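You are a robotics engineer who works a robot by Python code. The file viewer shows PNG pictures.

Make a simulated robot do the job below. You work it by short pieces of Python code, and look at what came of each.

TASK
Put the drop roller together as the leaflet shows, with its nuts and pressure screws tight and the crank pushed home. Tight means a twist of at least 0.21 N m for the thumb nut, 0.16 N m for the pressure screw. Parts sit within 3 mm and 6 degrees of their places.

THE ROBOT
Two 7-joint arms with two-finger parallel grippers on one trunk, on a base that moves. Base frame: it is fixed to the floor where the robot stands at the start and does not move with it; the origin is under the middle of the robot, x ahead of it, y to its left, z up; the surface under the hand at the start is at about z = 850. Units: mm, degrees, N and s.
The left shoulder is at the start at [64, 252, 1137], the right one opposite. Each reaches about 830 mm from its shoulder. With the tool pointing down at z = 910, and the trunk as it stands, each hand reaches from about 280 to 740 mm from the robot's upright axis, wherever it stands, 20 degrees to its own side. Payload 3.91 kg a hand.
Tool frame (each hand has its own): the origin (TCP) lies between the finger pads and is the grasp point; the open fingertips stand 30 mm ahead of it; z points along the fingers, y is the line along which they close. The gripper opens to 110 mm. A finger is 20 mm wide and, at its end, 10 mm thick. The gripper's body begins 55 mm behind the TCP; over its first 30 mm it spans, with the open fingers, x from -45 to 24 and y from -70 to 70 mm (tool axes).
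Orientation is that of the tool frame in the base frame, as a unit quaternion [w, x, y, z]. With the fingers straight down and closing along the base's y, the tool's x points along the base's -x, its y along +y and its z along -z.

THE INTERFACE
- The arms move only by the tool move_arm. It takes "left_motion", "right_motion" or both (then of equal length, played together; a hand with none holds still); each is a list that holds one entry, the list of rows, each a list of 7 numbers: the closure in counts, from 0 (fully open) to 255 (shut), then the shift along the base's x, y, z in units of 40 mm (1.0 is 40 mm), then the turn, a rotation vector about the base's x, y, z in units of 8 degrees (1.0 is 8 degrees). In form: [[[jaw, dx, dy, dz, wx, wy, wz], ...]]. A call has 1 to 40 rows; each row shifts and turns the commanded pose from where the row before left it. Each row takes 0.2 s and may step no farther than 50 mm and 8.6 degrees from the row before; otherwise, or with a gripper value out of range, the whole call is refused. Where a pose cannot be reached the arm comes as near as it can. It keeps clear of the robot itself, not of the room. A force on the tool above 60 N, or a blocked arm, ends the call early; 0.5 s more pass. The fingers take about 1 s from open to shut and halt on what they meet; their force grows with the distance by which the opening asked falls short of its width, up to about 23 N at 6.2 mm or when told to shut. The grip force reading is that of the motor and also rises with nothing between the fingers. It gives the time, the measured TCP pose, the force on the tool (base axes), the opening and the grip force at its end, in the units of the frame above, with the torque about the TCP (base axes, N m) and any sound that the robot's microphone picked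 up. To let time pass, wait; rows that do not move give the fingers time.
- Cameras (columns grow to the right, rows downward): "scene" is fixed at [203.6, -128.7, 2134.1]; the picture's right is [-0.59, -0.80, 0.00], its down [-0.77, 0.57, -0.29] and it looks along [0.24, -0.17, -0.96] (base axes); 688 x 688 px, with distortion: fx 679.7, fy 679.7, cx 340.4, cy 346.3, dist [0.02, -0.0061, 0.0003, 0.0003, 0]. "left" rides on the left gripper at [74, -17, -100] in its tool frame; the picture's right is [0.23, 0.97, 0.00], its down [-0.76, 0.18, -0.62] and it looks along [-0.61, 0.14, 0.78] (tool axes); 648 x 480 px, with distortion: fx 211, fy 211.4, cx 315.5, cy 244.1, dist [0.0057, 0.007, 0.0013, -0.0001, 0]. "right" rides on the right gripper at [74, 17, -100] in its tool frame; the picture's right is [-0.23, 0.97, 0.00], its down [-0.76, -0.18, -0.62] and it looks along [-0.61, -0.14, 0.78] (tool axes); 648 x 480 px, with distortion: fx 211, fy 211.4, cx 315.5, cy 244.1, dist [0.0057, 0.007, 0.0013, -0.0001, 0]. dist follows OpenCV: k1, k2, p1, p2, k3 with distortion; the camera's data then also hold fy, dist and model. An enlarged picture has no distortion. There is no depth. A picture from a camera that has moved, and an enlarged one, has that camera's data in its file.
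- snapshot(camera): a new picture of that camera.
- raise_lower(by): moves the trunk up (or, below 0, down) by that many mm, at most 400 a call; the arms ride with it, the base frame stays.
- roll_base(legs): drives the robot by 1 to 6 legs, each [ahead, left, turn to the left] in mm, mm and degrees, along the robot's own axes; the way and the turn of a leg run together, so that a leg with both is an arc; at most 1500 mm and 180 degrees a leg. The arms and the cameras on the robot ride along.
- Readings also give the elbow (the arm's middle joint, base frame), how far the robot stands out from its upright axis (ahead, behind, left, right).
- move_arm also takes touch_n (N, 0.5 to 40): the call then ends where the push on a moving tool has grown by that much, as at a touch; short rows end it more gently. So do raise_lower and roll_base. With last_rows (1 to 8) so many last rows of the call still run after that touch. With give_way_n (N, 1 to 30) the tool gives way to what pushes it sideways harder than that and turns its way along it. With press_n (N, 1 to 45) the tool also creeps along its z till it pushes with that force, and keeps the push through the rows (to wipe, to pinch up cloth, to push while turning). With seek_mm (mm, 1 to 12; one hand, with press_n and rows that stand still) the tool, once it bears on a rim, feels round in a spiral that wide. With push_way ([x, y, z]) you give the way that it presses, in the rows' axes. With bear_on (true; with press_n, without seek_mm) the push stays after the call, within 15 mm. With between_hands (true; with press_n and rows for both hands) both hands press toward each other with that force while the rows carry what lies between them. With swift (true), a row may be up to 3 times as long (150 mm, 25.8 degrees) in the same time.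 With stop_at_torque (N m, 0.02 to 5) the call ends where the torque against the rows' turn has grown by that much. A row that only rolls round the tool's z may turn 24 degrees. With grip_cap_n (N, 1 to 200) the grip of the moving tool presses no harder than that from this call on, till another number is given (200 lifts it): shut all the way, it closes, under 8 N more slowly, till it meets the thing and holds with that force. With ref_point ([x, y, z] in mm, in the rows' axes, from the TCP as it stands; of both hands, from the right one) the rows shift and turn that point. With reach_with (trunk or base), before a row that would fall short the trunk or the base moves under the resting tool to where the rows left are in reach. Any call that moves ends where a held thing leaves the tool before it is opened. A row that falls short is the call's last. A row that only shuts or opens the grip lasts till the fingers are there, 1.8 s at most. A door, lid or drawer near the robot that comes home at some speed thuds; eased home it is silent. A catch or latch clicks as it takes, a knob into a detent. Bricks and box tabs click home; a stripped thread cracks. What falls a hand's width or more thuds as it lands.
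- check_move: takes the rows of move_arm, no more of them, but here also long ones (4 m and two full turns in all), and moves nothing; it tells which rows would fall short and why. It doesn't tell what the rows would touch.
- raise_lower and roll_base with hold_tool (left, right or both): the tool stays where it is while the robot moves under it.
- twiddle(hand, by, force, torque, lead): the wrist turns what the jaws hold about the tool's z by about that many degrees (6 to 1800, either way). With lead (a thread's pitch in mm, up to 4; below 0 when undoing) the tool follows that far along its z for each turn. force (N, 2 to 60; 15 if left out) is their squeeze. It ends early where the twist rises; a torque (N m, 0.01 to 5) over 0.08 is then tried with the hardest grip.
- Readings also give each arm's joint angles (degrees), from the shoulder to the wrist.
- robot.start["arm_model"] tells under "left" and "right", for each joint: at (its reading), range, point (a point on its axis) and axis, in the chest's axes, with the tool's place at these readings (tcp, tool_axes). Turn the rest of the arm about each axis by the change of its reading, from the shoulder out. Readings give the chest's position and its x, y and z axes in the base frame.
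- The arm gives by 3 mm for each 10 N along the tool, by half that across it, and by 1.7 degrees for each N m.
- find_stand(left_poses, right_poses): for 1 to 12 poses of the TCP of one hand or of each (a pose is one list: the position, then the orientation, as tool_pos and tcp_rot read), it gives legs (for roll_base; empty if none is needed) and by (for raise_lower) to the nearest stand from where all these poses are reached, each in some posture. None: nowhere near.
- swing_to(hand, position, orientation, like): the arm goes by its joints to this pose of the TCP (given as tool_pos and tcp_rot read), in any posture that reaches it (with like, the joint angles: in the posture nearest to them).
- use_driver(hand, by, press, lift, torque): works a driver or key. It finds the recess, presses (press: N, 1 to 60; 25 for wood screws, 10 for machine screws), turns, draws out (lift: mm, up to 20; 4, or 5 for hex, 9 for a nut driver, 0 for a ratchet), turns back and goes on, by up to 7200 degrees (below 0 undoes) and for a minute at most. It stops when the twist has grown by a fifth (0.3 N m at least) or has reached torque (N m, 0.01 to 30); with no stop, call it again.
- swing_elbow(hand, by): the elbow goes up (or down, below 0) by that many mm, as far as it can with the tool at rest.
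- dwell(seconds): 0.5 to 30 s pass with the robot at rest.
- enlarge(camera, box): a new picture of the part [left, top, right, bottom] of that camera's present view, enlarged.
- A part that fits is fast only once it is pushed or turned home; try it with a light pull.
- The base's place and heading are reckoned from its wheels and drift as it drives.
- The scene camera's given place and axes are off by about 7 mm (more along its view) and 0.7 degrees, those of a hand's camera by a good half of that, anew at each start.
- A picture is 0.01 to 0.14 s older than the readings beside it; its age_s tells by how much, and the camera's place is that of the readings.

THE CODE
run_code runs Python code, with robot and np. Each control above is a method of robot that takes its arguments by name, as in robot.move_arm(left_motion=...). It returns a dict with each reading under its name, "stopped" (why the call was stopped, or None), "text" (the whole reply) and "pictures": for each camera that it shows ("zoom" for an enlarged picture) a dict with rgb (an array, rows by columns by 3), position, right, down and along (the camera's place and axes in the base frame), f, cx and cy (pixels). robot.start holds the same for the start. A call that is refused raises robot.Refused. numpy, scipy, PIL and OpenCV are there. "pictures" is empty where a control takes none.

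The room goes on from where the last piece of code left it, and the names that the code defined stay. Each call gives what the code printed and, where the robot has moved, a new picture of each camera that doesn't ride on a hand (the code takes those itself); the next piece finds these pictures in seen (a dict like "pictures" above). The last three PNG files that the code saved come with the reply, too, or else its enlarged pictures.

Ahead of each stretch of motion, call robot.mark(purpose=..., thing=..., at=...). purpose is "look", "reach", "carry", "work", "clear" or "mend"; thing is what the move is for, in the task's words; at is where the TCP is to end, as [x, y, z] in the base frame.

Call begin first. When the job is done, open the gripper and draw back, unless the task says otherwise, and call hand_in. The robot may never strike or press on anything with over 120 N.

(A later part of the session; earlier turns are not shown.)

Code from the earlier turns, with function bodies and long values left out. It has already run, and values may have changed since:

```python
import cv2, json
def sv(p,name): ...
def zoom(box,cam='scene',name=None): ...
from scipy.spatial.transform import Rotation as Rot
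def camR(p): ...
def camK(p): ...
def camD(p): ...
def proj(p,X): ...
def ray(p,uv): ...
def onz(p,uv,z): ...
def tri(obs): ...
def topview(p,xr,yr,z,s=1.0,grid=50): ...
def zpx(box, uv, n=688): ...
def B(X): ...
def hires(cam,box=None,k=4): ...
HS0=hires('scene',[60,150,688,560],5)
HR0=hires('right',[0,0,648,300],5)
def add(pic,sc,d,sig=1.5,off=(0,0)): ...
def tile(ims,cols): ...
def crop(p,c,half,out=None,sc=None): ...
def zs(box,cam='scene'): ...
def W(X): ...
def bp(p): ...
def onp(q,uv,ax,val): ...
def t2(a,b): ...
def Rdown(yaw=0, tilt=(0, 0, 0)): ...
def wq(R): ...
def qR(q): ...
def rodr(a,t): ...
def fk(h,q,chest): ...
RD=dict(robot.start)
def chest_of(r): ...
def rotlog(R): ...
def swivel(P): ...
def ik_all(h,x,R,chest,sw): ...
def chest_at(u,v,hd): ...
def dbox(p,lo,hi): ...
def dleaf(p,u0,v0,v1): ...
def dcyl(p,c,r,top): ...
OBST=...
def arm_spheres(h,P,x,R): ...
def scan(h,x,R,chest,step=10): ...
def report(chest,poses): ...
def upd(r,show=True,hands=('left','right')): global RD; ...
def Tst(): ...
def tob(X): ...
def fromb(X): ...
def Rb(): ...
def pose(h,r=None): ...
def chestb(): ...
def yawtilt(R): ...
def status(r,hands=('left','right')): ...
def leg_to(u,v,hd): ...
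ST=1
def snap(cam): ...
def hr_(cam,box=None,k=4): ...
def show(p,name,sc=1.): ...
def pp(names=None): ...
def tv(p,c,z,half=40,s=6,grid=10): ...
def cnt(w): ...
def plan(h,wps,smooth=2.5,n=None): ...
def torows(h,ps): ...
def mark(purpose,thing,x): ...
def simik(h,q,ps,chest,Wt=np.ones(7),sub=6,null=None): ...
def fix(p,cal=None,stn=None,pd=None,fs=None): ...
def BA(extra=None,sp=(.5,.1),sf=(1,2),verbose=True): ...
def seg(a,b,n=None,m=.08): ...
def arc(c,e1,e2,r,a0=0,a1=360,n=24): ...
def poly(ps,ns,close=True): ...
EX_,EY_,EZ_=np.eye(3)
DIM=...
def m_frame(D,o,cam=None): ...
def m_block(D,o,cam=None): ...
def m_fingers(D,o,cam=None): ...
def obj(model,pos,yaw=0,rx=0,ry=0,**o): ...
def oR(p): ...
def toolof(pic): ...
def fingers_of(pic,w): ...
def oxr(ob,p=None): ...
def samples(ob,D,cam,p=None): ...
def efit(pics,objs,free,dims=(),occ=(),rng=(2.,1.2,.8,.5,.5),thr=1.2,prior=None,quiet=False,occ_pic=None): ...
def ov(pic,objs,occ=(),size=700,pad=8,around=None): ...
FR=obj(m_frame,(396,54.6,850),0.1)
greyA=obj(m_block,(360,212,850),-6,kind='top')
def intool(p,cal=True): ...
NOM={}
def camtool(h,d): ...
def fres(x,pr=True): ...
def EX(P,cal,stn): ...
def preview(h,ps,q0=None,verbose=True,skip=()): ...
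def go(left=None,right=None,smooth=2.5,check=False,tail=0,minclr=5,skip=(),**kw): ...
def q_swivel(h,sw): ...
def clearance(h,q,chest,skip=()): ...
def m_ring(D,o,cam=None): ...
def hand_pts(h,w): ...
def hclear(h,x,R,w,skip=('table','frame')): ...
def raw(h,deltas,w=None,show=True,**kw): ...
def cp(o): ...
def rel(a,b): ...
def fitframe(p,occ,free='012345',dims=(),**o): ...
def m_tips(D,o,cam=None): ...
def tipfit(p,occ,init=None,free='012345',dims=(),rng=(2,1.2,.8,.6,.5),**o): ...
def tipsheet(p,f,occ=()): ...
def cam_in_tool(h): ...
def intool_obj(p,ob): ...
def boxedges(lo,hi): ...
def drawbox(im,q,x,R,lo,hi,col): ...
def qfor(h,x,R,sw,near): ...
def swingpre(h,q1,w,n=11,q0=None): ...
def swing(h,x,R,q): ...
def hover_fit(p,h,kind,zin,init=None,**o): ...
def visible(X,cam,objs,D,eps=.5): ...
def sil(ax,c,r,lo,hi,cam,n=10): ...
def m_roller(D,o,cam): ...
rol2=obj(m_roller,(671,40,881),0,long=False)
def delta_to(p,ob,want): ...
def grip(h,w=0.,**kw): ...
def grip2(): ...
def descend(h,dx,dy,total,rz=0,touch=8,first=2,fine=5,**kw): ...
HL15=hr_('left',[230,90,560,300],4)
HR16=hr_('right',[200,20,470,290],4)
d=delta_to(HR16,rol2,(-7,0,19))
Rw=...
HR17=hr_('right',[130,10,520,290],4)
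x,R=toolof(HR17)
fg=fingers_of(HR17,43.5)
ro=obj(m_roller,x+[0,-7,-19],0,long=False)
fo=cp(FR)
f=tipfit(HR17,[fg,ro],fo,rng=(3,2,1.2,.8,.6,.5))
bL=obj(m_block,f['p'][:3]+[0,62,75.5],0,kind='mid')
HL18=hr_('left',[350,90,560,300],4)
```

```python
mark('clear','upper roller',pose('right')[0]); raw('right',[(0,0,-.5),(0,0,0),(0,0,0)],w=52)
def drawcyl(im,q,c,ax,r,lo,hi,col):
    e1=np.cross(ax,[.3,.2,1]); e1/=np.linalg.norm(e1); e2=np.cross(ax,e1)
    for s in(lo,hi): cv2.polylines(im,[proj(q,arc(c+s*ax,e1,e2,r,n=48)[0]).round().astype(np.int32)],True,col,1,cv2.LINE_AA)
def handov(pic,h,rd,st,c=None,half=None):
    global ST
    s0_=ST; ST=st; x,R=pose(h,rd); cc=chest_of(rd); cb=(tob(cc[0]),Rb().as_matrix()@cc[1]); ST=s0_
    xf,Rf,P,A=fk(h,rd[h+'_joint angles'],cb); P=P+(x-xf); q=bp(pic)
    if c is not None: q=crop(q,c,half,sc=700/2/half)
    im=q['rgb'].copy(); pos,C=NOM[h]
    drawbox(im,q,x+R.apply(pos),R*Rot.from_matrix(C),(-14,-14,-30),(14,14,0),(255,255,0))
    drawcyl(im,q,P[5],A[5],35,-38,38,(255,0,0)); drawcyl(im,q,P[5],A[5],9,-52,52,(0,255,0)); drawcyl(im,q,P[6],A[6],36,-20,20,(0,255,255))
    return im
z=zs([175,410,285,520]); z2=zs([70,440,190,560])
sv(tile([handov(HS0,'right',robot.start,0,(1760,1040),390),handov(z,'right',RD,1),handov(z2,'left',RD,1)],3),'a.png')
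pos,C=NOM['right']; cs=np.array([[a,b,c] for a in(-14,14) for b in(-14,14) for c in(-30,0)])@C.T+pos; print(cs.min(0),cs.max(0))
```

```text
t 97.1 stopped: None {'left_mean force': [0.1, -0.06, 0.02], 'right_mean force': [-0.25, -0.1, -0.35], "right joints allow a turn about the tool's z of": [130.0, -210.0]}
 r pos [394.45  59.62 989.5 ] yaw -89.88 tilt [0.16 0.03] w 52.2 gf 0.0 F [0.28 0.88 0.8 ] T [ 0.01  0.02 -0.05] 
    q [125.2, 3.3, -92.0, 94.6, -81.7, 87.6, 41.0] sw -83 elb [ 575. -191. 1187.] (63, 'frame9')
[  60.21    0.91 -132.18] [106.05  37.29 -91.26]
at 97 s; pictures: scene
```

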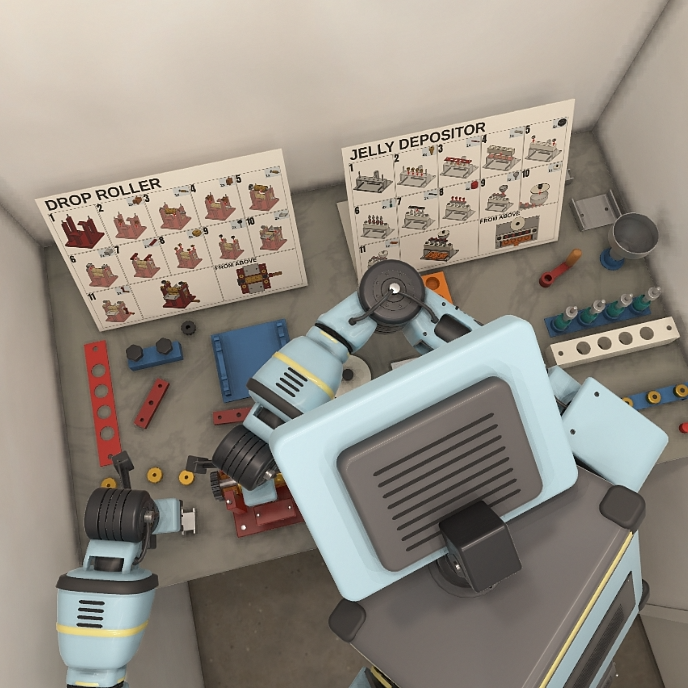

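View /workdir/runs/start0/a.png

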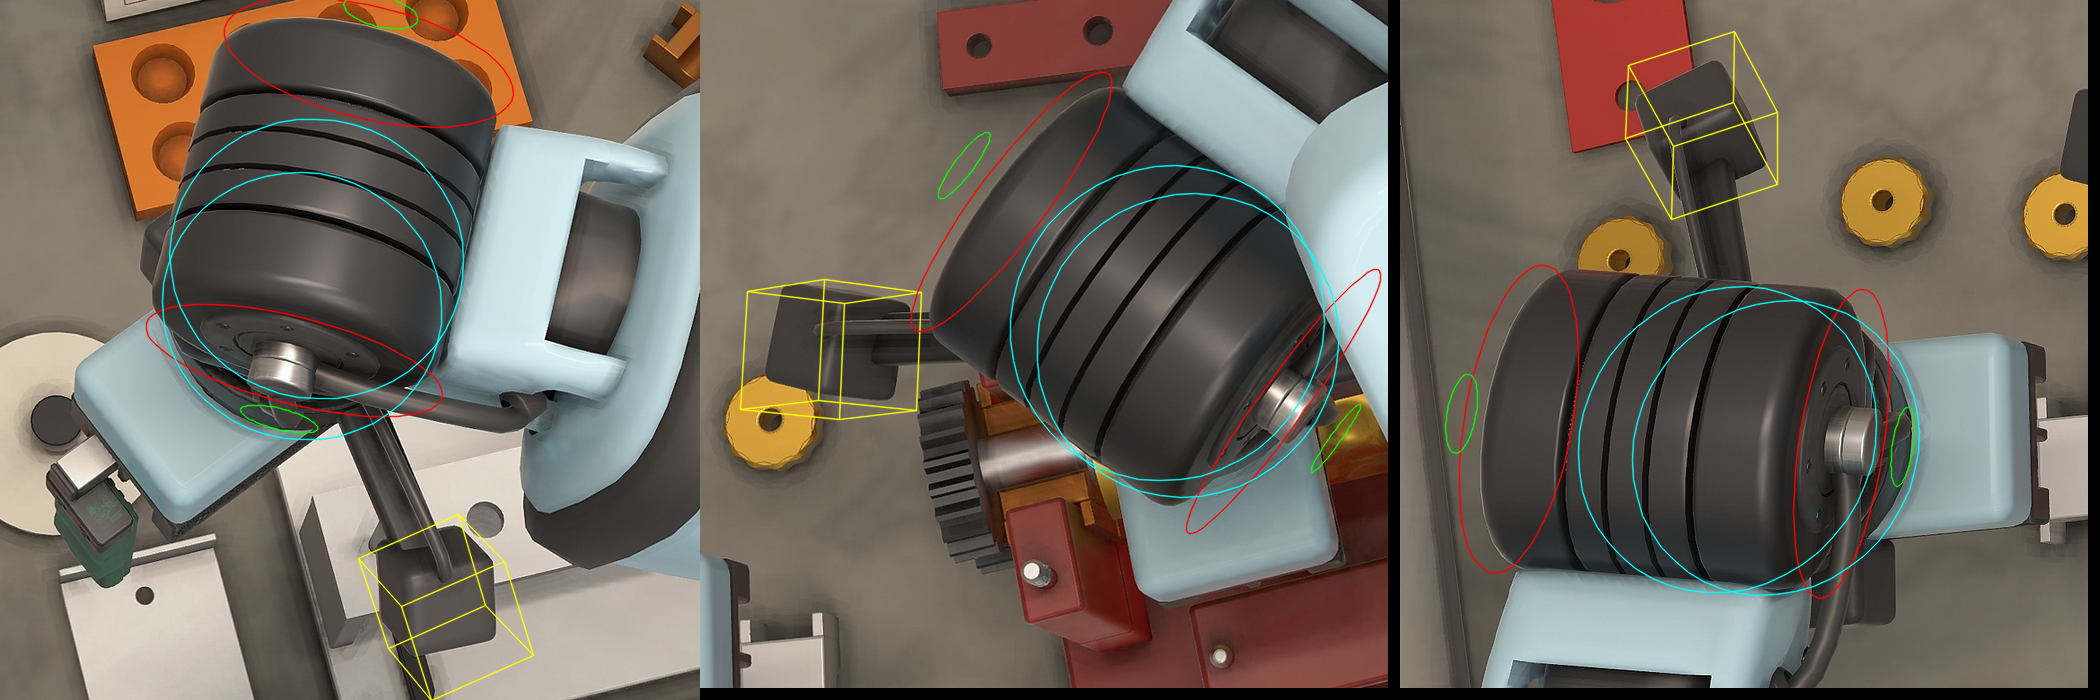

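```python
def hand_pts(h,w):
    g=lambda lo,hi:np.stack(np.meshgrid(*[np.linspace(a,b,max(2,int(abs(b-a)/4)+1)) for a,b in zip(lo,hi)]),-1).reshape(-1,3)
    pos,C=NOM[h]; yy=max(61,w/2+15)
    return np.concatenate([g((-24,-yy,-55),(24,yy,-110)),g((-45,-21,-57),(-24,21,-110)),g((-11.5,-11.5,-24),(11.5,11.5,0))@C.T+pos,g((-10,w/2,30),(10,w/2+10,10)),g((-10,-w/2,30),(10,-w/2-10,10)),g((-12,w/2,10),(12,w/2+18,-55)),g((-12,-w/2,10),(12,-w/2-18,-55))]+[arc((0,0,z),EX_,EY_,39,n=40)[0] for z in(-112,-125,-140,-155)])
def wrist_pts(P,A):
    e1=np.cross(A[5],A[4]); e2=A[4]
    return np.concatenate([arc(P[5]+s*A[5],e1,e2,r,n=24)[0] for s,r in((-36,35),(0,35),(36,35),(-46,10),(46,10))])
def fine(h,q,w,skip=('table','frame')):
    x,R,P,A=fk(h,q,chestb()); a=hand_pts(h,w)@R.T+x; b=wrist_pts(P,A)
    return sorted([(round(float(f(a).min()),1),n,'hand') for n,f in OBST.items() if n not in skip]+[(round(float(f(b).min()),1),n,'wrist') for n,f in OBST.items() if n not in skip])[:3]
_as=arm_spheres
def arm_spheres(h,P,x,R):
    c,r=_as(h,P,x,R); r=r.copy(); r[8]=42; r[9]=38; return c,r
print(hand_pts('right',40).max(0))
x,R=pose('right')
Rw=[((x[0],x[1],1070),None,52,32),((560,-60,1110),Rdown(-140),44),((720,-400,1160),Rdown(-215),44),((800,-655,1150),Rdown(-270),44),((866,-668,1110),None),((868,-671,892),None)]
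ps=plan('right',Rw); qs,_=preview('right',ps)
for p,q in list(zip(ps,qs))[::2]+[(ps[-1],qs[-1])]: print(p[0].round(),q.round(),fk('right',q,chestb())[2][3].round(),clearance('right',q,chestb()),fine('right',q,44))
```

```text
[99.93 61.   30.  ]
 pre r: 38 rows; min clr (11, 'leafJ8') row 36 ; margins [3, 26, 15, 32, 57, 1, 71] err 85.7 ; end q [146, 90, -132, 52, -82, 80, 91] sw -79
[394.  60. 996.] [126.   3. -91.  95. -81.  88.  41.] [ 575. -192. 1191.] (73, 'frame9') [(253.7, 'lwall', 'hand'), (254.1, 'jelly', 'hand'), (304.0, 'lwall', 'wrist')]
[ 396.   59. 1044.] [130.   4. -88.  93. -77.  92.  40.] [ 571. -195. 1215.] (120, 'jelly0') [(254.8, 'lwall', 'hand'), (272.3, 'jelly', 'hand'), (305.0, 'lwall', 'wrist')]
[ 425.   38. 1077.] [133.   9. -86.  95. -74.  95.  46.] [ 587. -223. 1233.] (120, 'jelly0') [(258.6, 'jelly', 'hand'), (278.6, 'lwall', 'hand'), (326.0, 'lwall', 'wrist')]
[ 474.    2. 1089.] [134.  18. -87.  99. -72.  96.  57.] [ 614. -270. 1239.] (120, 'jelly0') [(225.9, 'jelly', 'hand'), (321.7, 'leafD', 'hand'), (324.3, 'lwall', 'hand')]
[ 523.  -34. 1101.] [136.  27. -88. 101. -71.  97.  65.] [ 632. -319. 1242.] (120, 'jelly0') [(205.5, 'jelly', 'hand'), (286.7, 'leafD', 'hand'), (291.5, 'tube', 'hand')]
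[ 567.  -78. 1112.] [138.  36. -89. 104. -70.  99.  74.] [ 643. -372. 1243.] (116, 'jelly1') [(191.7, 'jelly', 'hand'), (256.4, 'tube', 'hand'), (258.5, 'leafD', 'hand')]
[ 598. -141. 1122.] [141.  47. -89. 109. -68. 102.  82.] [ 646. -437. 1240.] (111, 'jelly1') [(180.7, 'jelly', 'hand'), (215.9, 'tube', 'hand'), (225.7, 'leafJ', 'hand')]
[ 628. -206. 1131.] [144.  58. -90. 112. -68. 105.  89.] [ 637. -500. 1229.] (106, 'jelly1') [(190.9, 'tube', 'hand'), (192.4, 'jelly', 'hand'), (206.9, 'leafJ', 'hand')]
[ 659. -270. 1141.] [146.  68. -91. 112. -69. 110.  94.] [ 621. -553. 1214.] (102, 'jelly1') [(187.0, 'tube', 'hand'), (187.4, 'leafJ', 'hand'), (215.1, 'back', 'hand')]
[ 689. -334. 1150.] [156.  76. -99. 109. -70. 114.  97.] [ 598. -596. 1205.] (102, 'jelly1') [(159.7, 'leafJ', 'hand'), (193.2, 'back', 'hand'), (203.3, 'tube', 'hand')]
[ 718. -399. 1158.] [ 167.   80. -112.  104.  -75.  114.  100.] [ 584. -619. 1195.] (97, 'rwallE') [(116.5, 'leafJ', 'hand'), (169.2, 'back', 'hand'), (197.6, 'back', 'wrist')]
[ 741. -467. 1157.] [ 167.   84. -115.   96.  -82.  114.  101.] [ 576. -632. 1177.] (84, 'rwallE') [(64.0, 'leafJ', 'hand'), (138.8, 'back', 'hand'), (151.6, 'back', 'wrist')]
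[ 763. -536. 1155.] [ 167.   87. -115.   83.  -90.  114.  100.] [ 571. -639. 1166.] (76, 'rwallE') [(15.4, 'leafJ', 'hand'), (89.9, 'back', 'hand'), (107.1, 'back', 'wrist')]
[ 784. -604. 1152.] [ 167.   85. -114.   63.  -99.  114.   94.] [ 574. -635. 1173.] (77, 'back8') [(0.0, 'leafJ', 'hand'), (53.3, 'back', 'hand'), (75.7, 'back', 'wrist')]
[ 818. -655. 1139.] [ 167.   81. -112.   44. -106.  114.   87.] [ 583. -621. 1193.] (61, 'rwall6') [(19.2, 'rwall', 'hand'), (29.3, 'leafJ', 'hand'), (45.6, 'back', 'hand')]
[ 861. -667. 1095.] [ 166.   85. -112.   48. -106.  113.   89.] [ 575. -634. 1174.] (51, 'rwall6') [(11.9, 'rwall', 'hand'), (37.1, 'leafJ', 'hand'), (50.4, 'back', 'hand')]
[ 867. -669. 1026.] [ 160.   89. -116.   52. -100.  104.   91.] [ 566. -646. 1150.] (36, 'leafJ9') [(6.2, 'leafJ', 'hand'), (9.9, 'rwall', 'hand'), (44.2, 'back', 'hand')]
[ 867. -670.  955.] [ 153.   92. -123.   54.  -93.   92.   92.] [ 559. -653. 1134.] (15, 'leafJ9') [(7.1, 'leafJ', 'hand'), (8.9, 'rwall', 'hand'), (16.2, 'leafJ', 'wrist')]
[ 868. -671.  900.] [ 147.   91. -131.   52.  -84.   82.   92.] [ 563. -649. 1131.] (11, 'leafJ8') [(6.7, 'leafJ', 'wrist'), (8.2, 'rwall', 'hand'), (12.3, 'leafJ', 'hand')]
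[ 868. -671.  892.] [ 146.   90. -132.   52.  -82.   80.   91.] [ 564. -648. 1131.] (11, 'leafJ8') [(6.8, 'leafJ', 'wrist'), (8.1, 'rwall', 'hand'), (15.1, 'leafJ', 'hand')]
at 97 s; pictures: none, as the robot has not moved
```

```python
Rw=[((x[0],x[1],1066),None,52,32),((560,-60,1070),Rdown(-140),44),((690,-400,1060),Rdown(-215),44),((715,-600,1060),Rdown(-262),44),((755,-664,1050),Rdown(-270),44)]
ps=plan('right',Rw+[((830,-671,1010),None),((868,-671,960),None),((868,-671,892),None)]); qs,_=preview('right',ps)
for p,q in list(zip(ps,qs))[::2]+[(ps[-1],qs[-1])]: print(p[0].round(),q.round(),fk('right',q,chestb())[2][3].round(),clearance('right',q,chestb()),fine('right',q,44)[:2])
d=delta_to(HL15,greyA,(0,0,41)); print(d,pose('left')[0]+d)
```

```text
pre r: 37 rows; min clr (1, 'rwallE') row 26 ; margins [27, 26, 44, 21, 67, 0, 60] err 0.0 ; end q [117, 90, -103, 52, -82, 80, 91] sw -78
[394.  60. 996.] [126.   3. -91.  95. -81.  88.  41.] [ 575. -192. 1191.] (73, 'frame9') [(253.7, 'lwall', 'hand'), (254.0, 'jelly', 'hand')]
[ 396.   58. 1041.] [129.   4. -88.  93. -77.  92.  41.] [ 572. -195. 1214.] (118, 'frame9') [(255.0, 'lwall', 'hand'), (271.2, 'jelly', 'hand')]
[ 425.   38. 1067.] [132.   9. -87.  96. -74.  94.  47.] [ 589. -223. 1228.] (120, 'jelly0') [(254.3, 'jelly', 'hand'), (278.8, 'lwall', 'hand')]
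[ 473.    3. 1068.] [133.  18. -88. 101. -74.  94.  57.] [ 617. -269. 1229.] (120, 'jelly0') [(216.5, 'jelly', 'hand'), (310.5, 'jelly', 'wrist')]
[ 522.  -32. 1069.] [133.  27. -89. 104. -74.  94.  66.] [ 636. -317. 1228.] (117, 'jelly1') [(188.9, 'jelly', 'hand'), (272.1, 'leafD', 'hand')]
[ 563.  -76. 1069.] [134.  37. -91. 108. -73.  95.  74.] [ 649. -371. 1225.] (111, 'jelly1') [(167.7, 'jelly', 'hand'), (239.7, 'leafD', 'hand')]
[ 590. -139. 1068.] [136.  48. -92. 115. -73.  96.  84.] [ 652. -439. 1218.] (105, 'jelly1') [(147.4, 'jelly', 'hand'), (185.5, 'tube', 'hand')]
[ 615. -205. 1066.] [138.  61. -93. 120. -73.  98.  92.] [ 641. -508. 1205.] (100, 'jelly1') [(140.4, 'tube', 'hand'), (150.1, 'jelly', 'hand')]
[ 640. -270. 1064.] [139.  72. -94. 122. -75. 101.  98.] [ 618. -570. 1186.] (96, 'jelly1') [(116.5, 'tube', 'hand'), (162.3, 'leafJ', 'hand')]
[ 665. -336. 1062.] [141.  83. -94. 122. -77. 105. 101.] [ 587. -621. 1164.] (94, 'jelly1') [(121.6, 'tube', 'hand'), (135.9, 'leafJ', 'hand')]
[ 687. -401. 1060.] [142.  93. -93. 119. -80. 109. 104.] [ 554. -658. 1143.] (58, 'rwallE') [(110.9, 'leafJ', 'hand'), (149.8, 'tube', 'hand')]
[ 698. -463. 1060.] [143. 100. -92. 116. -83. 114. 107.] [ 522. -683. 1124.] (32, 'rwallE') [(97.9, 'leafJ', 'hand'), (136.6, 'pistons', 'hand')]
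[ 706. -526. 1060.] [135. 107. -83. 112. -86. 115. 110.] [ 489. -704. 1120.] (12, 'rwallE') [(89.2, 'leafJ', 'hand'), (123.3, 'pistons', 'hand')]
[ 716. -588. 1059.] [132. 111. -80. 104. -89. 115. 112.] [ 466. -715. 1120.] (1, 'rwallE') [(79.8, 'leafJ', 'hand'), (85.7, 'hopper', 'hand')]
[ 746. -644. 1051.] [130. 110. -80.  92. -94. 113. 108.] [ 470. -714. 1122.] (3, 'rwallE') [(34.3, 'rwall', 'hand'), (53.5, 'leafJ', 'hand')]
[ 799. -668. 1026.] [129. 104. -84.  76. -97. 107. 101.] [ 504. -696. 1131.] (21, 'rwall5') [(11.0, 'rwall', 'hand'), (27.8, 'leafJ', 'hand')]
[ 850. -671.  981.] [126.  95. -91.  60. -95.  97.  95.] [ 543. -667. 1138.] (26, 'leafJ9') [(7.9, 'leafJ', 'hand'), (8.1, 'rwall', 'hand')]
[ 868. -671.  920.] [120.  91. -99.  53. -86.  85.  92.] [ 561. -651. 1135.] (14, 'leafJ8') [(8.0, 'leafJ', 'hand'), (8.1, 'rwall', 'hand')]
[ 868. -671.  892.] [ 117.   90. -103.   52.  -82.   80.   91.] [ 564. -648. 1132.] (11, 'leafJ8') [(6.8, 'leafJ', 'wrist'), (8.1, 'rwall', 'hand')]
[ 868. -671.  892.] [ 117.   90. -103.   52.  -82.   80.   91.] [ 564. -648. 1132.] (11, 'leafJ8') [(6.8, 'leafJ', 'wrist'), (8.1, 'rwall', 'hand')]
[  -0.72  -23.13 -108.01] [358.09 213.63 891.89]
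at 97 s; pictures: none, as the robot has not moved
```

```python
Rw=[((x[0],x[1],1066),None,52,32),((580,-50,1068),Rdown(-135),44),((745,-300,1065),Rdown(-200),44),((780,-560,1068),Rdown(-258),44),((790,-662,1060),Rdown(-270),44,28)]
ps=plan('right',Rw+[((850,-671,1010),None),((868,-671,960),None),((868,-671,892),None)]); qs,_=preview('right',ps)
for p,q in list(zip(ps,qs))[8::2]+[(ps[-1],qs[-1])]: print(p[0].round(),q.round(),fk('right',q,chestb())[2][3].round(),clearance('right',q,chestb()),fine('right',q,44)[:2])
xl,_=pose('left'); Lw=[(xl+d*[1,1,.6],None,None,20),(xl+d,None,None,15)]
go(Lw,Rw,check=True); print(hclear('left',xl+d,pose('left')[1],44,skip=('table',)))
```

```text
pre r: 37 rows; min clr (11, 'leafJ8') row 36 ; margins [27, 26, 39, 36, 63, 0, 63] err 0.0 ; end q [121, 90, -108, 52, -82, 80, 91] sw -78
[ 556.  -37. 1068.] [133.  30. -90. 101. -75.  95.  61.] [ 642. -331. 1222.] (114, 'jelly1') [(197.0, 'jelly', 'hand'), (242.2, 'leafD', 'hand')]
[ 603.  -85. 1068.] [134.  40. -92. 104. -75.  96.  69.] [ 652. -387. 1218.] (108, 'jelly1') [(185.4, 'jelly', 'hand'), (205.2, 'leafD', 'hand')]
[ 640. -142. 1067.] [135.  50. -93. 107. -75.  97.  77.] [ 653. -447. 1211.] (103, 'jelly1') [(162.6, 'leafJ', 'hand'), (183.3, 'leafD', 'hand')]
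[ 678. -199. 1066.] [136.  59. -94. 108. -77.  99.  83.] [ 644. -500. 1201.] (99, 'jelly1') [(128.7, 'leafJ', 'hand'), (172.8, 'leafD', 'hand')]
[ 716. -256. 1066.] [137.  68. -95. 106. -79. 101.  88.] [ 630. -545. 1190.] (96, 'jelly1') [(99.5, 'leafJ', 'hand'), (159.1, 'back', 'hand')]
[ 745. -315. 1065.] [139.  75. -96. 104. -81. 104.  93.] [ 612. -583. 1178.] (95, 'jelly1') [(67.8, 'leafJ', 'hand'), (139.8, 'back', 'hand')]
[ 756. -381. 1066.] [140.  84. -95. 103. -83. 107.  99.] [ 587. -622. 1163.] (94, 'jelly1') [(53.6, 'leafJ', 'hand'), (144.3, 'back', 'hand')]
[ 765. -447. 1067.] [142.  91. -94. 101. -86. 111. 104.] [ 561. -651. 1147.] (65, 'rwallE') [(42.8, 'leafJ', 'hand'), (142.5, 'leafJ', 'wrist')]
[ 774. -514. 1067.] [143.  96. -93.  96. -90. 114. 108.] [ 539. -671. 1134.] (45, 'rwallE') [(33.8, 'leafJ', 'hand'), (132.7, 'back', 'hand')]
[ 781. -576. 1066.] [138. 100. -86.  90. -94. 115. 108.] [ 522. -684. 1130.] (32, 'rwallE') [(26.8, 'leafJ', 'hand'), (102.7, 'rwall', 'hand')]
[ 787. -631. 1062.] [137. 102. -84.  82. -98. 115. 105.] [ 512. -691. 1126.] (25, 'rwallE') [(21.4, 'leafJ', 'hand'), (47.3, 'rwall', 'hand')]
[ 815. -665. 1039.] [ 136.  100.  -87.   71. -101.  110.   99.] [ 523. -683. 1131.] (29, 'rwall5') [(14.3, 'rwall', 'hand'), (22.8, 'leafJ', 'hand')]
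[ 856. -671.  986.] [132.  94. -95.  58. -96.  98.  94.] [ 550. -661. 1138.] (24, 'leafJ9') [(7.7, 'leafJ', 'hand'), (8.4, 'rwall', 'hand')]
[ 868. -671.  920.] [ 125.   91. -104.   53.  -87.   85.   92.] [ 561. -651. 1134.] (14, 'leafJ8') [(8.0, 'leafJ', 'hand'), (8.1, 'rwall', 'hand')]
[ 868. -671.  892.] [ 121.   90. -108.   52.  -82.   80.   91.] [ 564. -648. 1132.] (11, 'leafJ8') [(6.8, 'leafJ', 'wrist'), (8.1, 'rwall', 'hand')]
[ 868. -671.  892.] [ 121.   90. -108.   52.  -82.   80.   91.] [ 564. -648. 1132.] (11, 'leafJ8') [(6.8, 'leafJ', 'wrist'), (8.1, 'rwall', 'hand')]
 pre l: 31 rows; min clr (47, 'frame9') row 25 ; margins [49, 68, 55, 37, 68, 20, 158] err 0.0 ; end q [111, 45, -92, 107, -96, 85, 14] sw 89
 pre r: 31 rows; min clr (23, 'rwallE') row 29 ; margins [27, 26, 51, 36, 63, 0, 63] err 0.0 ; end q [137, 103, -83, 77, -101, 115, 102] sw -114
every row is in reach
[(20.2, 'frame'), (134.9, 'lwall'), (336.6, 'leafD')]
at 97 s; pictures: scene
```

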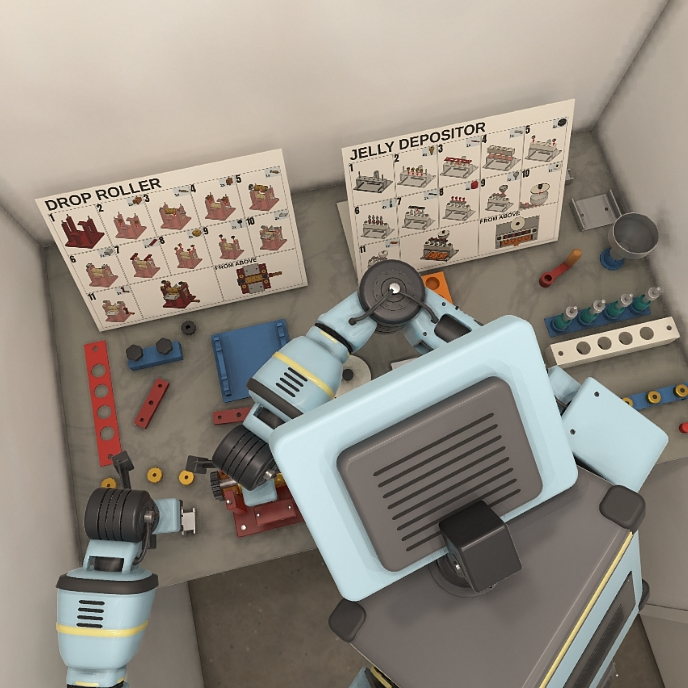

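```python
OBST['gears']=lambda p:dbox(p,[371,131,900],[421,145,997])
dd=d+[-2,3,0]; print(hclear('left',xl+dd,pose('left')[1],44,skip=('table',)))
Lw=[(xl+dd*[1,.8,.6],None,None,20),(xl+dd,None,None,15)]
mark('reach','grey bearing blocks',(868,-671,892)); r=go(Lw,Rw)
HR19=hr_('right',[100,0,648,300],3); show(HR19,'a.png',.9); HL19=hr_('left',[240,140,400,280],4); show(HL19,'b.png')
```

```text
[(8.2, 'gears'), (23.2, 'frame'), (131.9, 'lwall')]
 pre l: 31 rows; min clr (42, 'gears9') row 28 ; margins [49, 68, 55, 37, 68, 20, 159] err 0.0 ; end q [111, 45, -92, 107, -96, 85, 13] sw 89
 pre r: 31 rows; min clr (23, 'rwallE') row 29 ; margins [27, 26, 51, 36, 63, 0, 63] err 0.0 ; end q [137, 103, -83, 77, -101, 115, 102] sw -114
t 103.8 stopped: None {"left joints allow a turn about the tool's z of": [180.0, -160.0], "right joints allow a turn about the tool's z of": [70.0, -270.0]}
 l pos [356.03 216.14 892.7 ] yaw 171.89 tilt [-0.34 -0.04] w 43.8 gf 0.2 F [ 0.43 -0.25 -0.3 ] T [0.   0.   0.04] 
    q [110.5, 45.4, -91.9, 106.6, -95.6, 85.1, 13.3] sw 89 elb [  60.  303. 1110.] (43, 'gears9')
 r pos [ 792.23 -662.18 1061.1 ] yaw 90.12 tilt [-0.09 -0.35] w 43.5 gf 0.1 F [-0.25  0.33  0.3 ] T [ 0.02 -0.01  0.02] 
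    q [125.7, 102.9, -75.8, 77.5, -97.6, 111.8, 102.8] sw -110 elb [ 505. -695. 1138.] (22, 'rwallE')
at 104 s; pictures: scene, a.png, b.png
```

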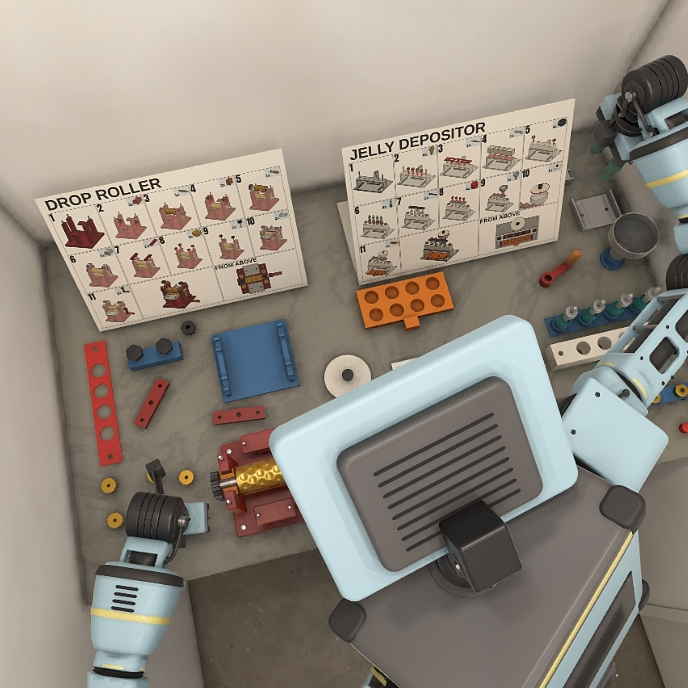

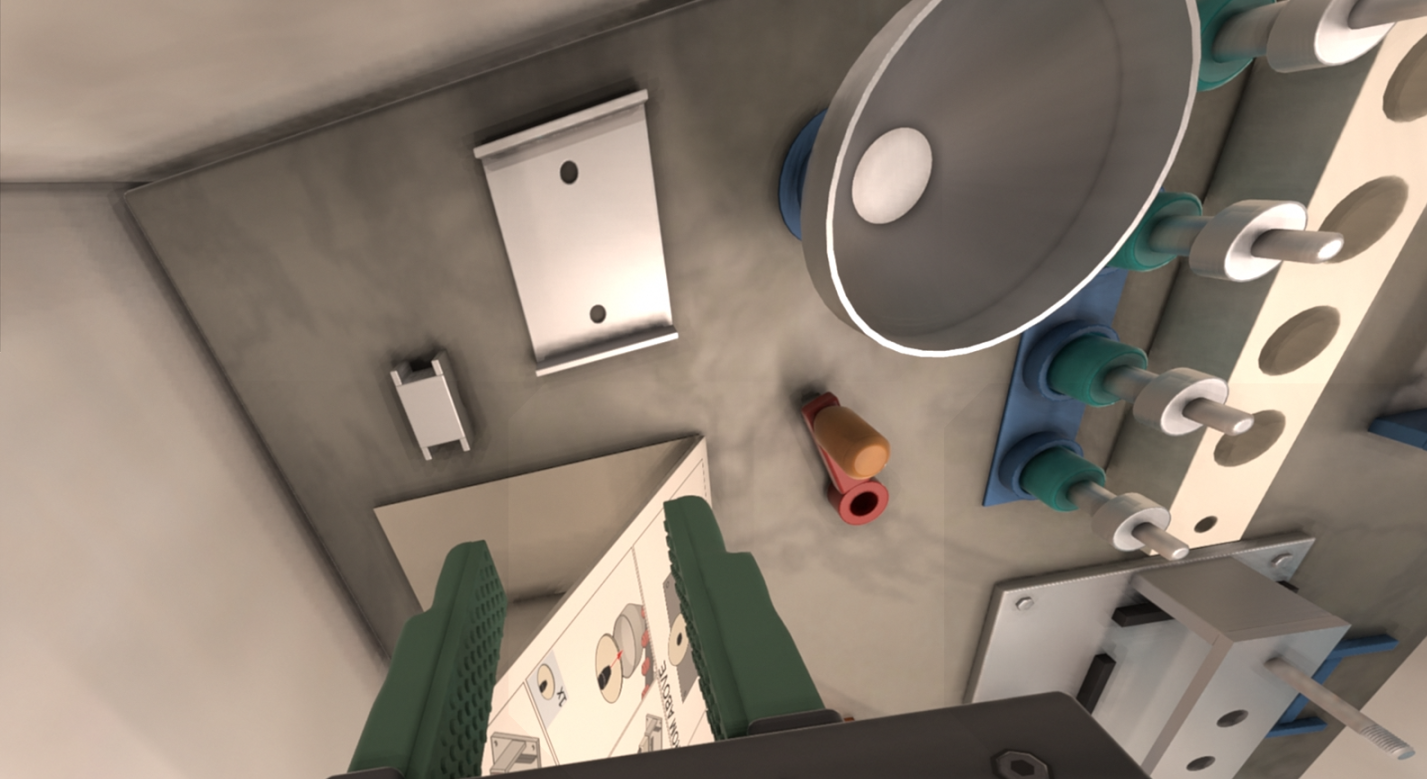

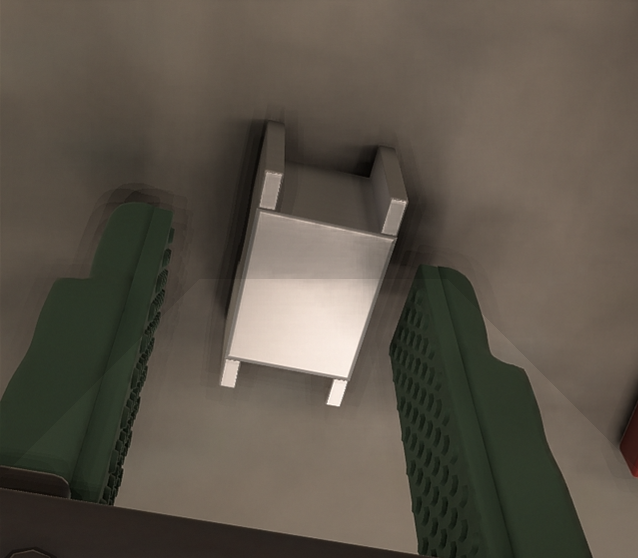

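```python
q=bp(HR19); U=lambda *uv:(np.array(uv,float)+.5)/.9-.5
print('cam',q['position'])
print('table edge',onp(q,U((130,188),(400,97),(690,2)),2,851)); print('wall line',onp(q,U((128,180),(400,85),(640,2)),2,851))
print('leaflet base',onp(q,U((698,437),(374,508)),2,853))
n=np.array([-np.sin(np.radians(60)),0,np.cos(np.radians(60))]); 
for uv in((660,487),(560,606),(492,686)):
    dd=ray(q,U(uv))[0]; t=(np.array([737,0,851])-q['position'])@n/(dd@n); print('leaflet edge',q['position']+t*dd)
c=onp(q,U((395,374),(436,363),(466,449),(429,458)),2,871); print(c); m=c.mean(0)
greyB=obj(m_block,(m[0],m[1],851),90,kind='top'); efit([HR19],[greyB],['015'],rng=(3,2,1.2,.8,.6)); efit([HR19,HS0],[greyB],['0125'],rng=(1.2,.8,.6))
efit([HL19],[greyA],['0125'],occ=[fingers_of(HL19,44)],rng=(2,1.2,.8,.6,.4),dims=('ht',)); print(intool_obj(HL19,greyA)[0])
print('tray holes',onp(q,U((569,172),(598,313)),2,854))
DIM.update(hr=46.); hop=obj(m_ring,(668,-714,968),r=('hr',)); efit([HR19,HS0,HR0],[hop],['012'],dims=('hr',),rng=(6,4,2,1.2))
sv(tile([ov(HR19,[greyB],size=450,pad=30),ov(HL19,[greyA],[fingers_of(HL19,44)],450),ov(HR19,[hop],size=450)],3),'a.png')
x,R=pose('right'); print(x,delta_to(HR19,greyB,(0,0,41))+x)
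```

```text
cam [ 776.72 -733.91 1158.96]
table edge [[ 963.7  -775.41  851.  ]
 [ 839.3  -775.13  851.  ]
 [ 724.97 -774.18  851.  ]]
wall line [[ 962.65 -777.92  851.  ]
 [ 837.87 -778.33  851.  ]
 [ 742.82 -778.44  851.  ]]
leaflet base [[ 738.1  -613.26  853.  ]
 [ 926.81 -614.66  853.  ]]
leaflet edge [ 764.14 -610.72  898.  ]
leaflet edge [ 812.25 -610.51  981.34]
leaflet edge [ 834.81 -610.69 1020.41]
[[ 877.52 -683.46  871.  ]
 [ 856.68 -683.54  871.  ]
 [ 857.11 -641.4   871.  ]
 [ 877.51 -641.29  871.  ]]
n 196 med|e| 0.37 [[867.73, -663.01, 851.0, 0.0, 0.0, 89.96]] {}
n 257 med|e| 0.37 [[867.77, -662.97, 850.78, 0.0, 0.0, 89.61]] {}
n 181 med|e| 0.11 [[359.38, 211.94, 850.04, 0.0, 0.0, -8.07]] {'ht': 20.73}
[ 2.73  2.71 41.77]
tray holes [[ 779.59 -737.19  854.  ]
 [ 778.44 -683.59  854.  ]]
n 70 med|e| 0.10 [[669.32, -710.45, 970.23, 0.0, 0.0, 0.0]] {'hr': 41.34}
[ 792.23 -662.18 1061.1 ] [ 867.4  -663.92  891.11]
at 104 s; pictures: a.png
```

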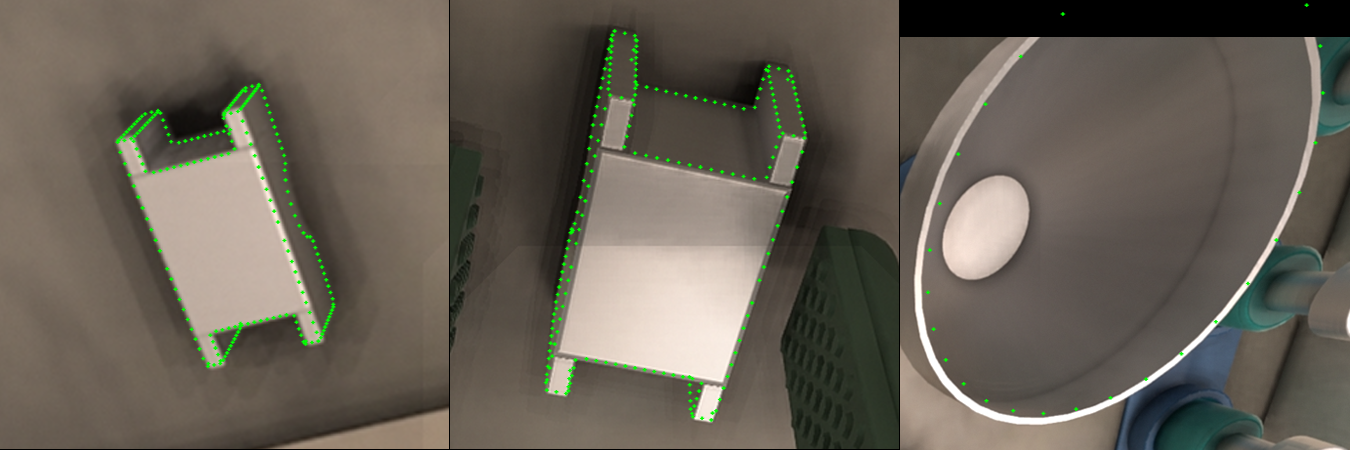

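```python
OBST['leafJ']=lambda p:dleaf(p,738,-616,-198); OBST['hopper']=lambda p:dcyl(p,(669,-711),45,972)
mark('reach','grey bearing block',pose('left')[0]); grip('left'); assert 20<RD['left_gripper_width']<26
xl,_=pose('left')
Lw=[(xl+[0,2,50],None,None,22),((385,205,1052),Rdown(180)),((393,116.8,1052),Rdown(180),None,24),((393,116.8,1046),None,None,12)]
Rw=[((850,-668.5,1010),Rdown(90),None,22),((867.5,-668.5,960),None,None,16),((867.5,-668.5,925),None,None,12)]
ps=go(Lw,Rw,check=True,smooth=2); qs,_=preview('right',ps['right']); print(min(fine('right',q,44)[0] for q in qs)); print(min(hclear('left',p[0],p[1],24,skip=('table','frame'))[0] for p in ps['left']))
mark('carry','grey bearing blocks',Lw[-1][0]); r=go(Lw,Rw,smooth=2)
HL20=hr_('left',[200,60,500,300],4); bl,f,fg,r=hover_fit(HL20,'left','top',41.8,(2.7,0))
HR20=hr_('right',[220,100,420,290],4); efit([HR20],[greyB],['0125'],occ=[fingers_of(HR20,44)],rng=(2,1.2,.8,.6,.4)); print(intool_obj(HR20,greyB)[0]); sv(tile([ov(HR20,[greyB],[fingers_of(HR20,44)],480,40),snap('right')['rgb']],2),'b.png')
```

```text
t 104.7 stopped: None {'left_mean force': [-0.09, -0.35, 0.26], 'right_mean force': [0.06, -0.17, 0.11], "left joints allow a turn about the tool's z of": [180.0, -160.0]}
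 l pos [356.03 216.14 892.7 ] yaw 171.86 tilt [-0.36  0.07] w 23.9 gf 23.0 F [ 1.07 -0.74  0.  ] T [-0.02  0.01  0.  ] 
    q [110.5, 45.4, -91.9, 106.6, -95.5, 85.1, 13.2] sw 89 elb [  60.  303. 1110.] (43, 'gears9')
 pre l: 12 rows; min clr (44, 'gears9') row 0 ; margins [44, 55, 55, 36, 69, 15, 134] err 0.0 ; end q [126, 32, -84, 108, -79, 98, 38] sw 91
 pre r: 12 rows; min clr (14, 'leafJ8') row 11 ; margins [44, 45, 54, 52, 66, 4, 70] err 0.0 ; end q [114, 91, -93, 54, -87, 86, 93] sw -85
every row is in reach
 pre r: 12 rows; min clr (14, 'leafJ8') row 11 ; margins [44, 45, 54, 52, 66, 4, 70] err 0.0 ; end q [114, 91, -93, 54, -87, 86, 93] sw -85
(7.3, 'leafJ', 'hand')
(7.9, 'gears')
 pre l: 12 rows; min clr (44, 'gears9') row 0 ; margins [44, 55, 55, 36, 69, 15, 134] err 0.0 ; end q [126, 32, -84, 108, -79, 98, 38] sw 91
 pre r: 12 rows; min clr (14, 'leafJ8') row 11 ; margins [44, 45, 54, 52, 66, 4, 70] err 0.0 ; end q [114, 91, -93, 54, -87, 86, 93] sw -85
t 107.6 stopped: None {"left joints allow a turn about the tool's z of": [210.0, -140.0], "right joints allow a turn about the tool's z of": [80.0, -260.0]}
 l pos [ 392.02  116.37 1046.  ] yaw -179.99 tilt [ 0. -0.] w 23.9 gf 23.4 F [-0.58 -1.44 -1.5 ] T [-0.01 -0.04 -0.02] 
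    q [124.2, 31.9, -83.0, 108.1, -80.1, 98.3, 37.4] sw 92 elb [ 133.  278. 1187.] (79, 'lwallE')
 r pos [ 867.5  -668.08  924.9 ] yaw 90.12 tilt [0.13 0.19] w 43.5 gf 0.0 F [-0.24 -0.21 -0.3 ] T [-0.01  0.04  0.  ] 
    q [110.7, 91.2, -90.3, 54.2, -86.4, 85.4, 92.8] sw -85 elb [ 560. -653. 1141.] (14, 'leafJ9')
n 186 med|e| 0.13 [[398.08, 115.5, 1004.37, -0.21, -1.52, 0.12]] {}
n 82 med|e| 0.05 [[395.5, 52.8, 849.82, 0.14, 0.12, -0.09]] {}
in tool [ 4.3  -0.09 39.63] rel (array([  2.16,  63.07, 154.41]), array([-0.34, -1.65,  0.21]))
n 201 med|e| 0.10 [[867.76, -662.01, 852.12, 0.0, 0.0, 89.84]] {}
[-3.7   0.84 73.11]
at 108 s; pictures: scene, a.png, b.png
```

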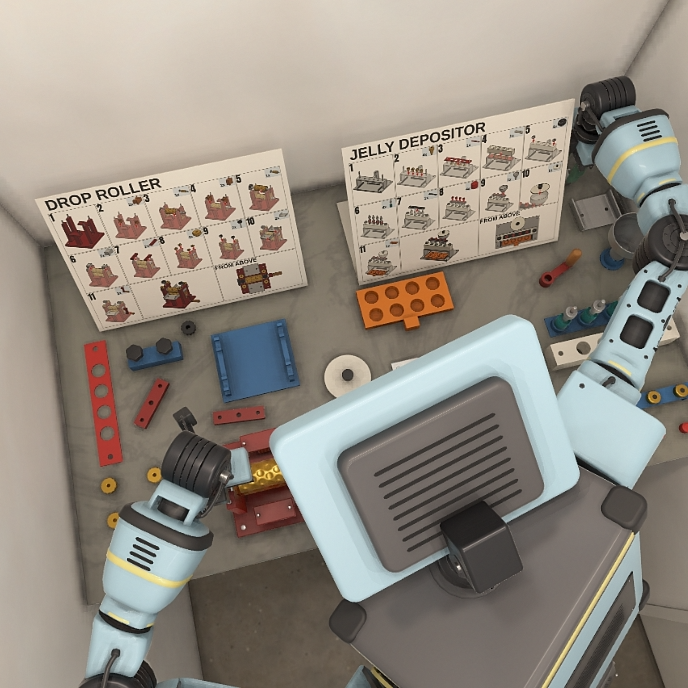

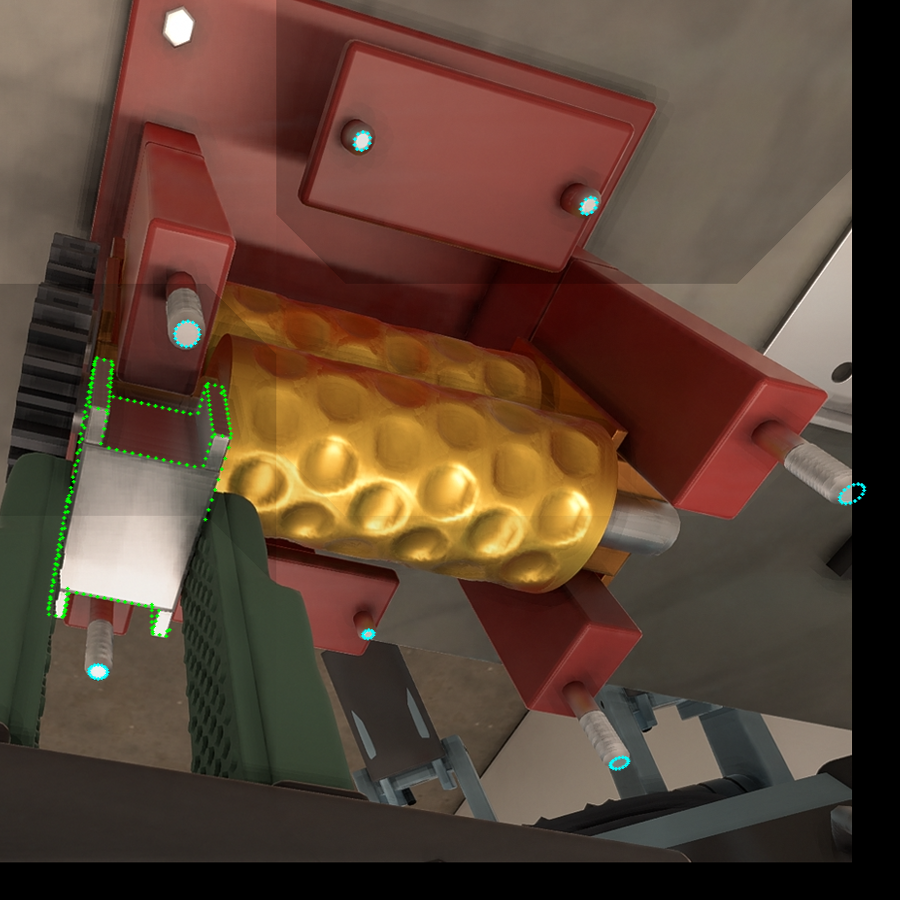

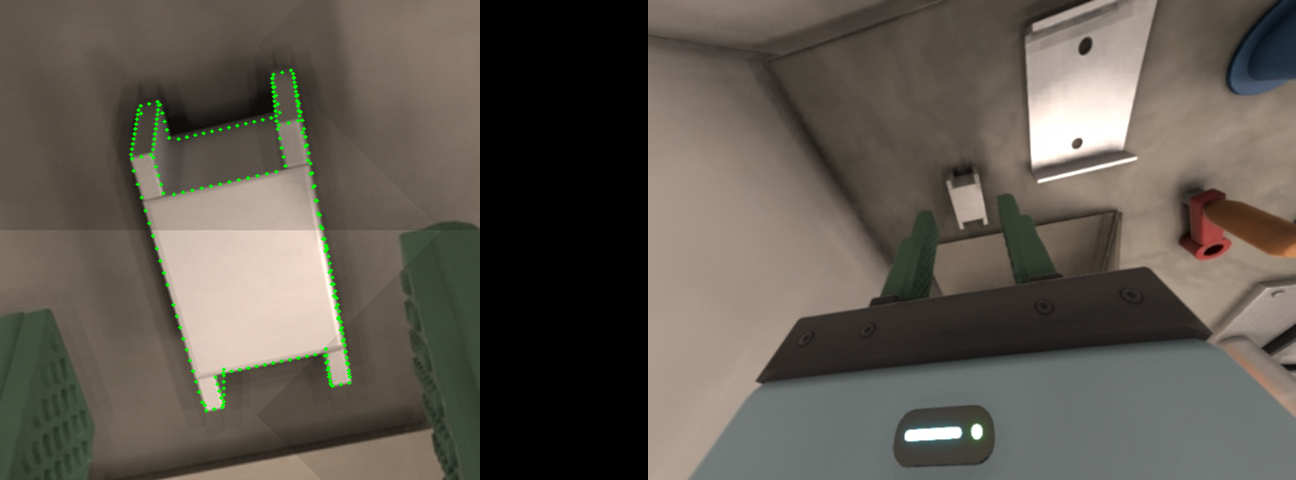

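```python
def refit_z(p,bl,fg,zin,tilt=(0,0)):
    b=cp(bl); b['p'][3:5]=tilt; q=bp(p)
    for it in range(2):
        z=intool_obj(p,b)[0][2]; v=b['p'][:3]+[0,0,10]-q['position']; b['p'][:3]+=v/(-v[2])*(zin-z)
        efit([p],[b],['015'],occ=[fg],rng=(1,.7,.5,.4),quiet=it==0)
    return b
b1=cp(bl); b1['p'][3:5]=0; efit([HL20],[b1],['0125'],occ=[fg],rng=(1,.7,.5,.4)); print(intool_obj(HL20,b1)[0],rel(b1,f))
b2=refit_z(HL20,bl,fg,41.2); print(intool_obj(HL20,b2)[0],rel(b2,f))
sv(tile([ov(HL20,[b1],[fg],750),ov(HL20,[b2],[fg],750)],2),'a.png')
zoom([545,60,665,200],name='b.png')
```

```text
n 171 med|e| 0.12 [[396.72, 115.36, 1003.0, 0.0, 0.0, 0.09]] {}
[ 2.94  0.04 41.  ] (array([  0.8 ,  62.92, 153.03]), array([-0.14, -0.12,  0.18]))
n 167 med|e| 0.12 [[396.61, 115.32, 1002.8, 0.0, 0.0, 0.12]] {}
[ 2.83  0.08 41.2 ] (array([  0.69,  62.88, 152.83]), array([-0.14, -0.12,  0.21]))
at 108 s; pictures: a.png, b.png
```

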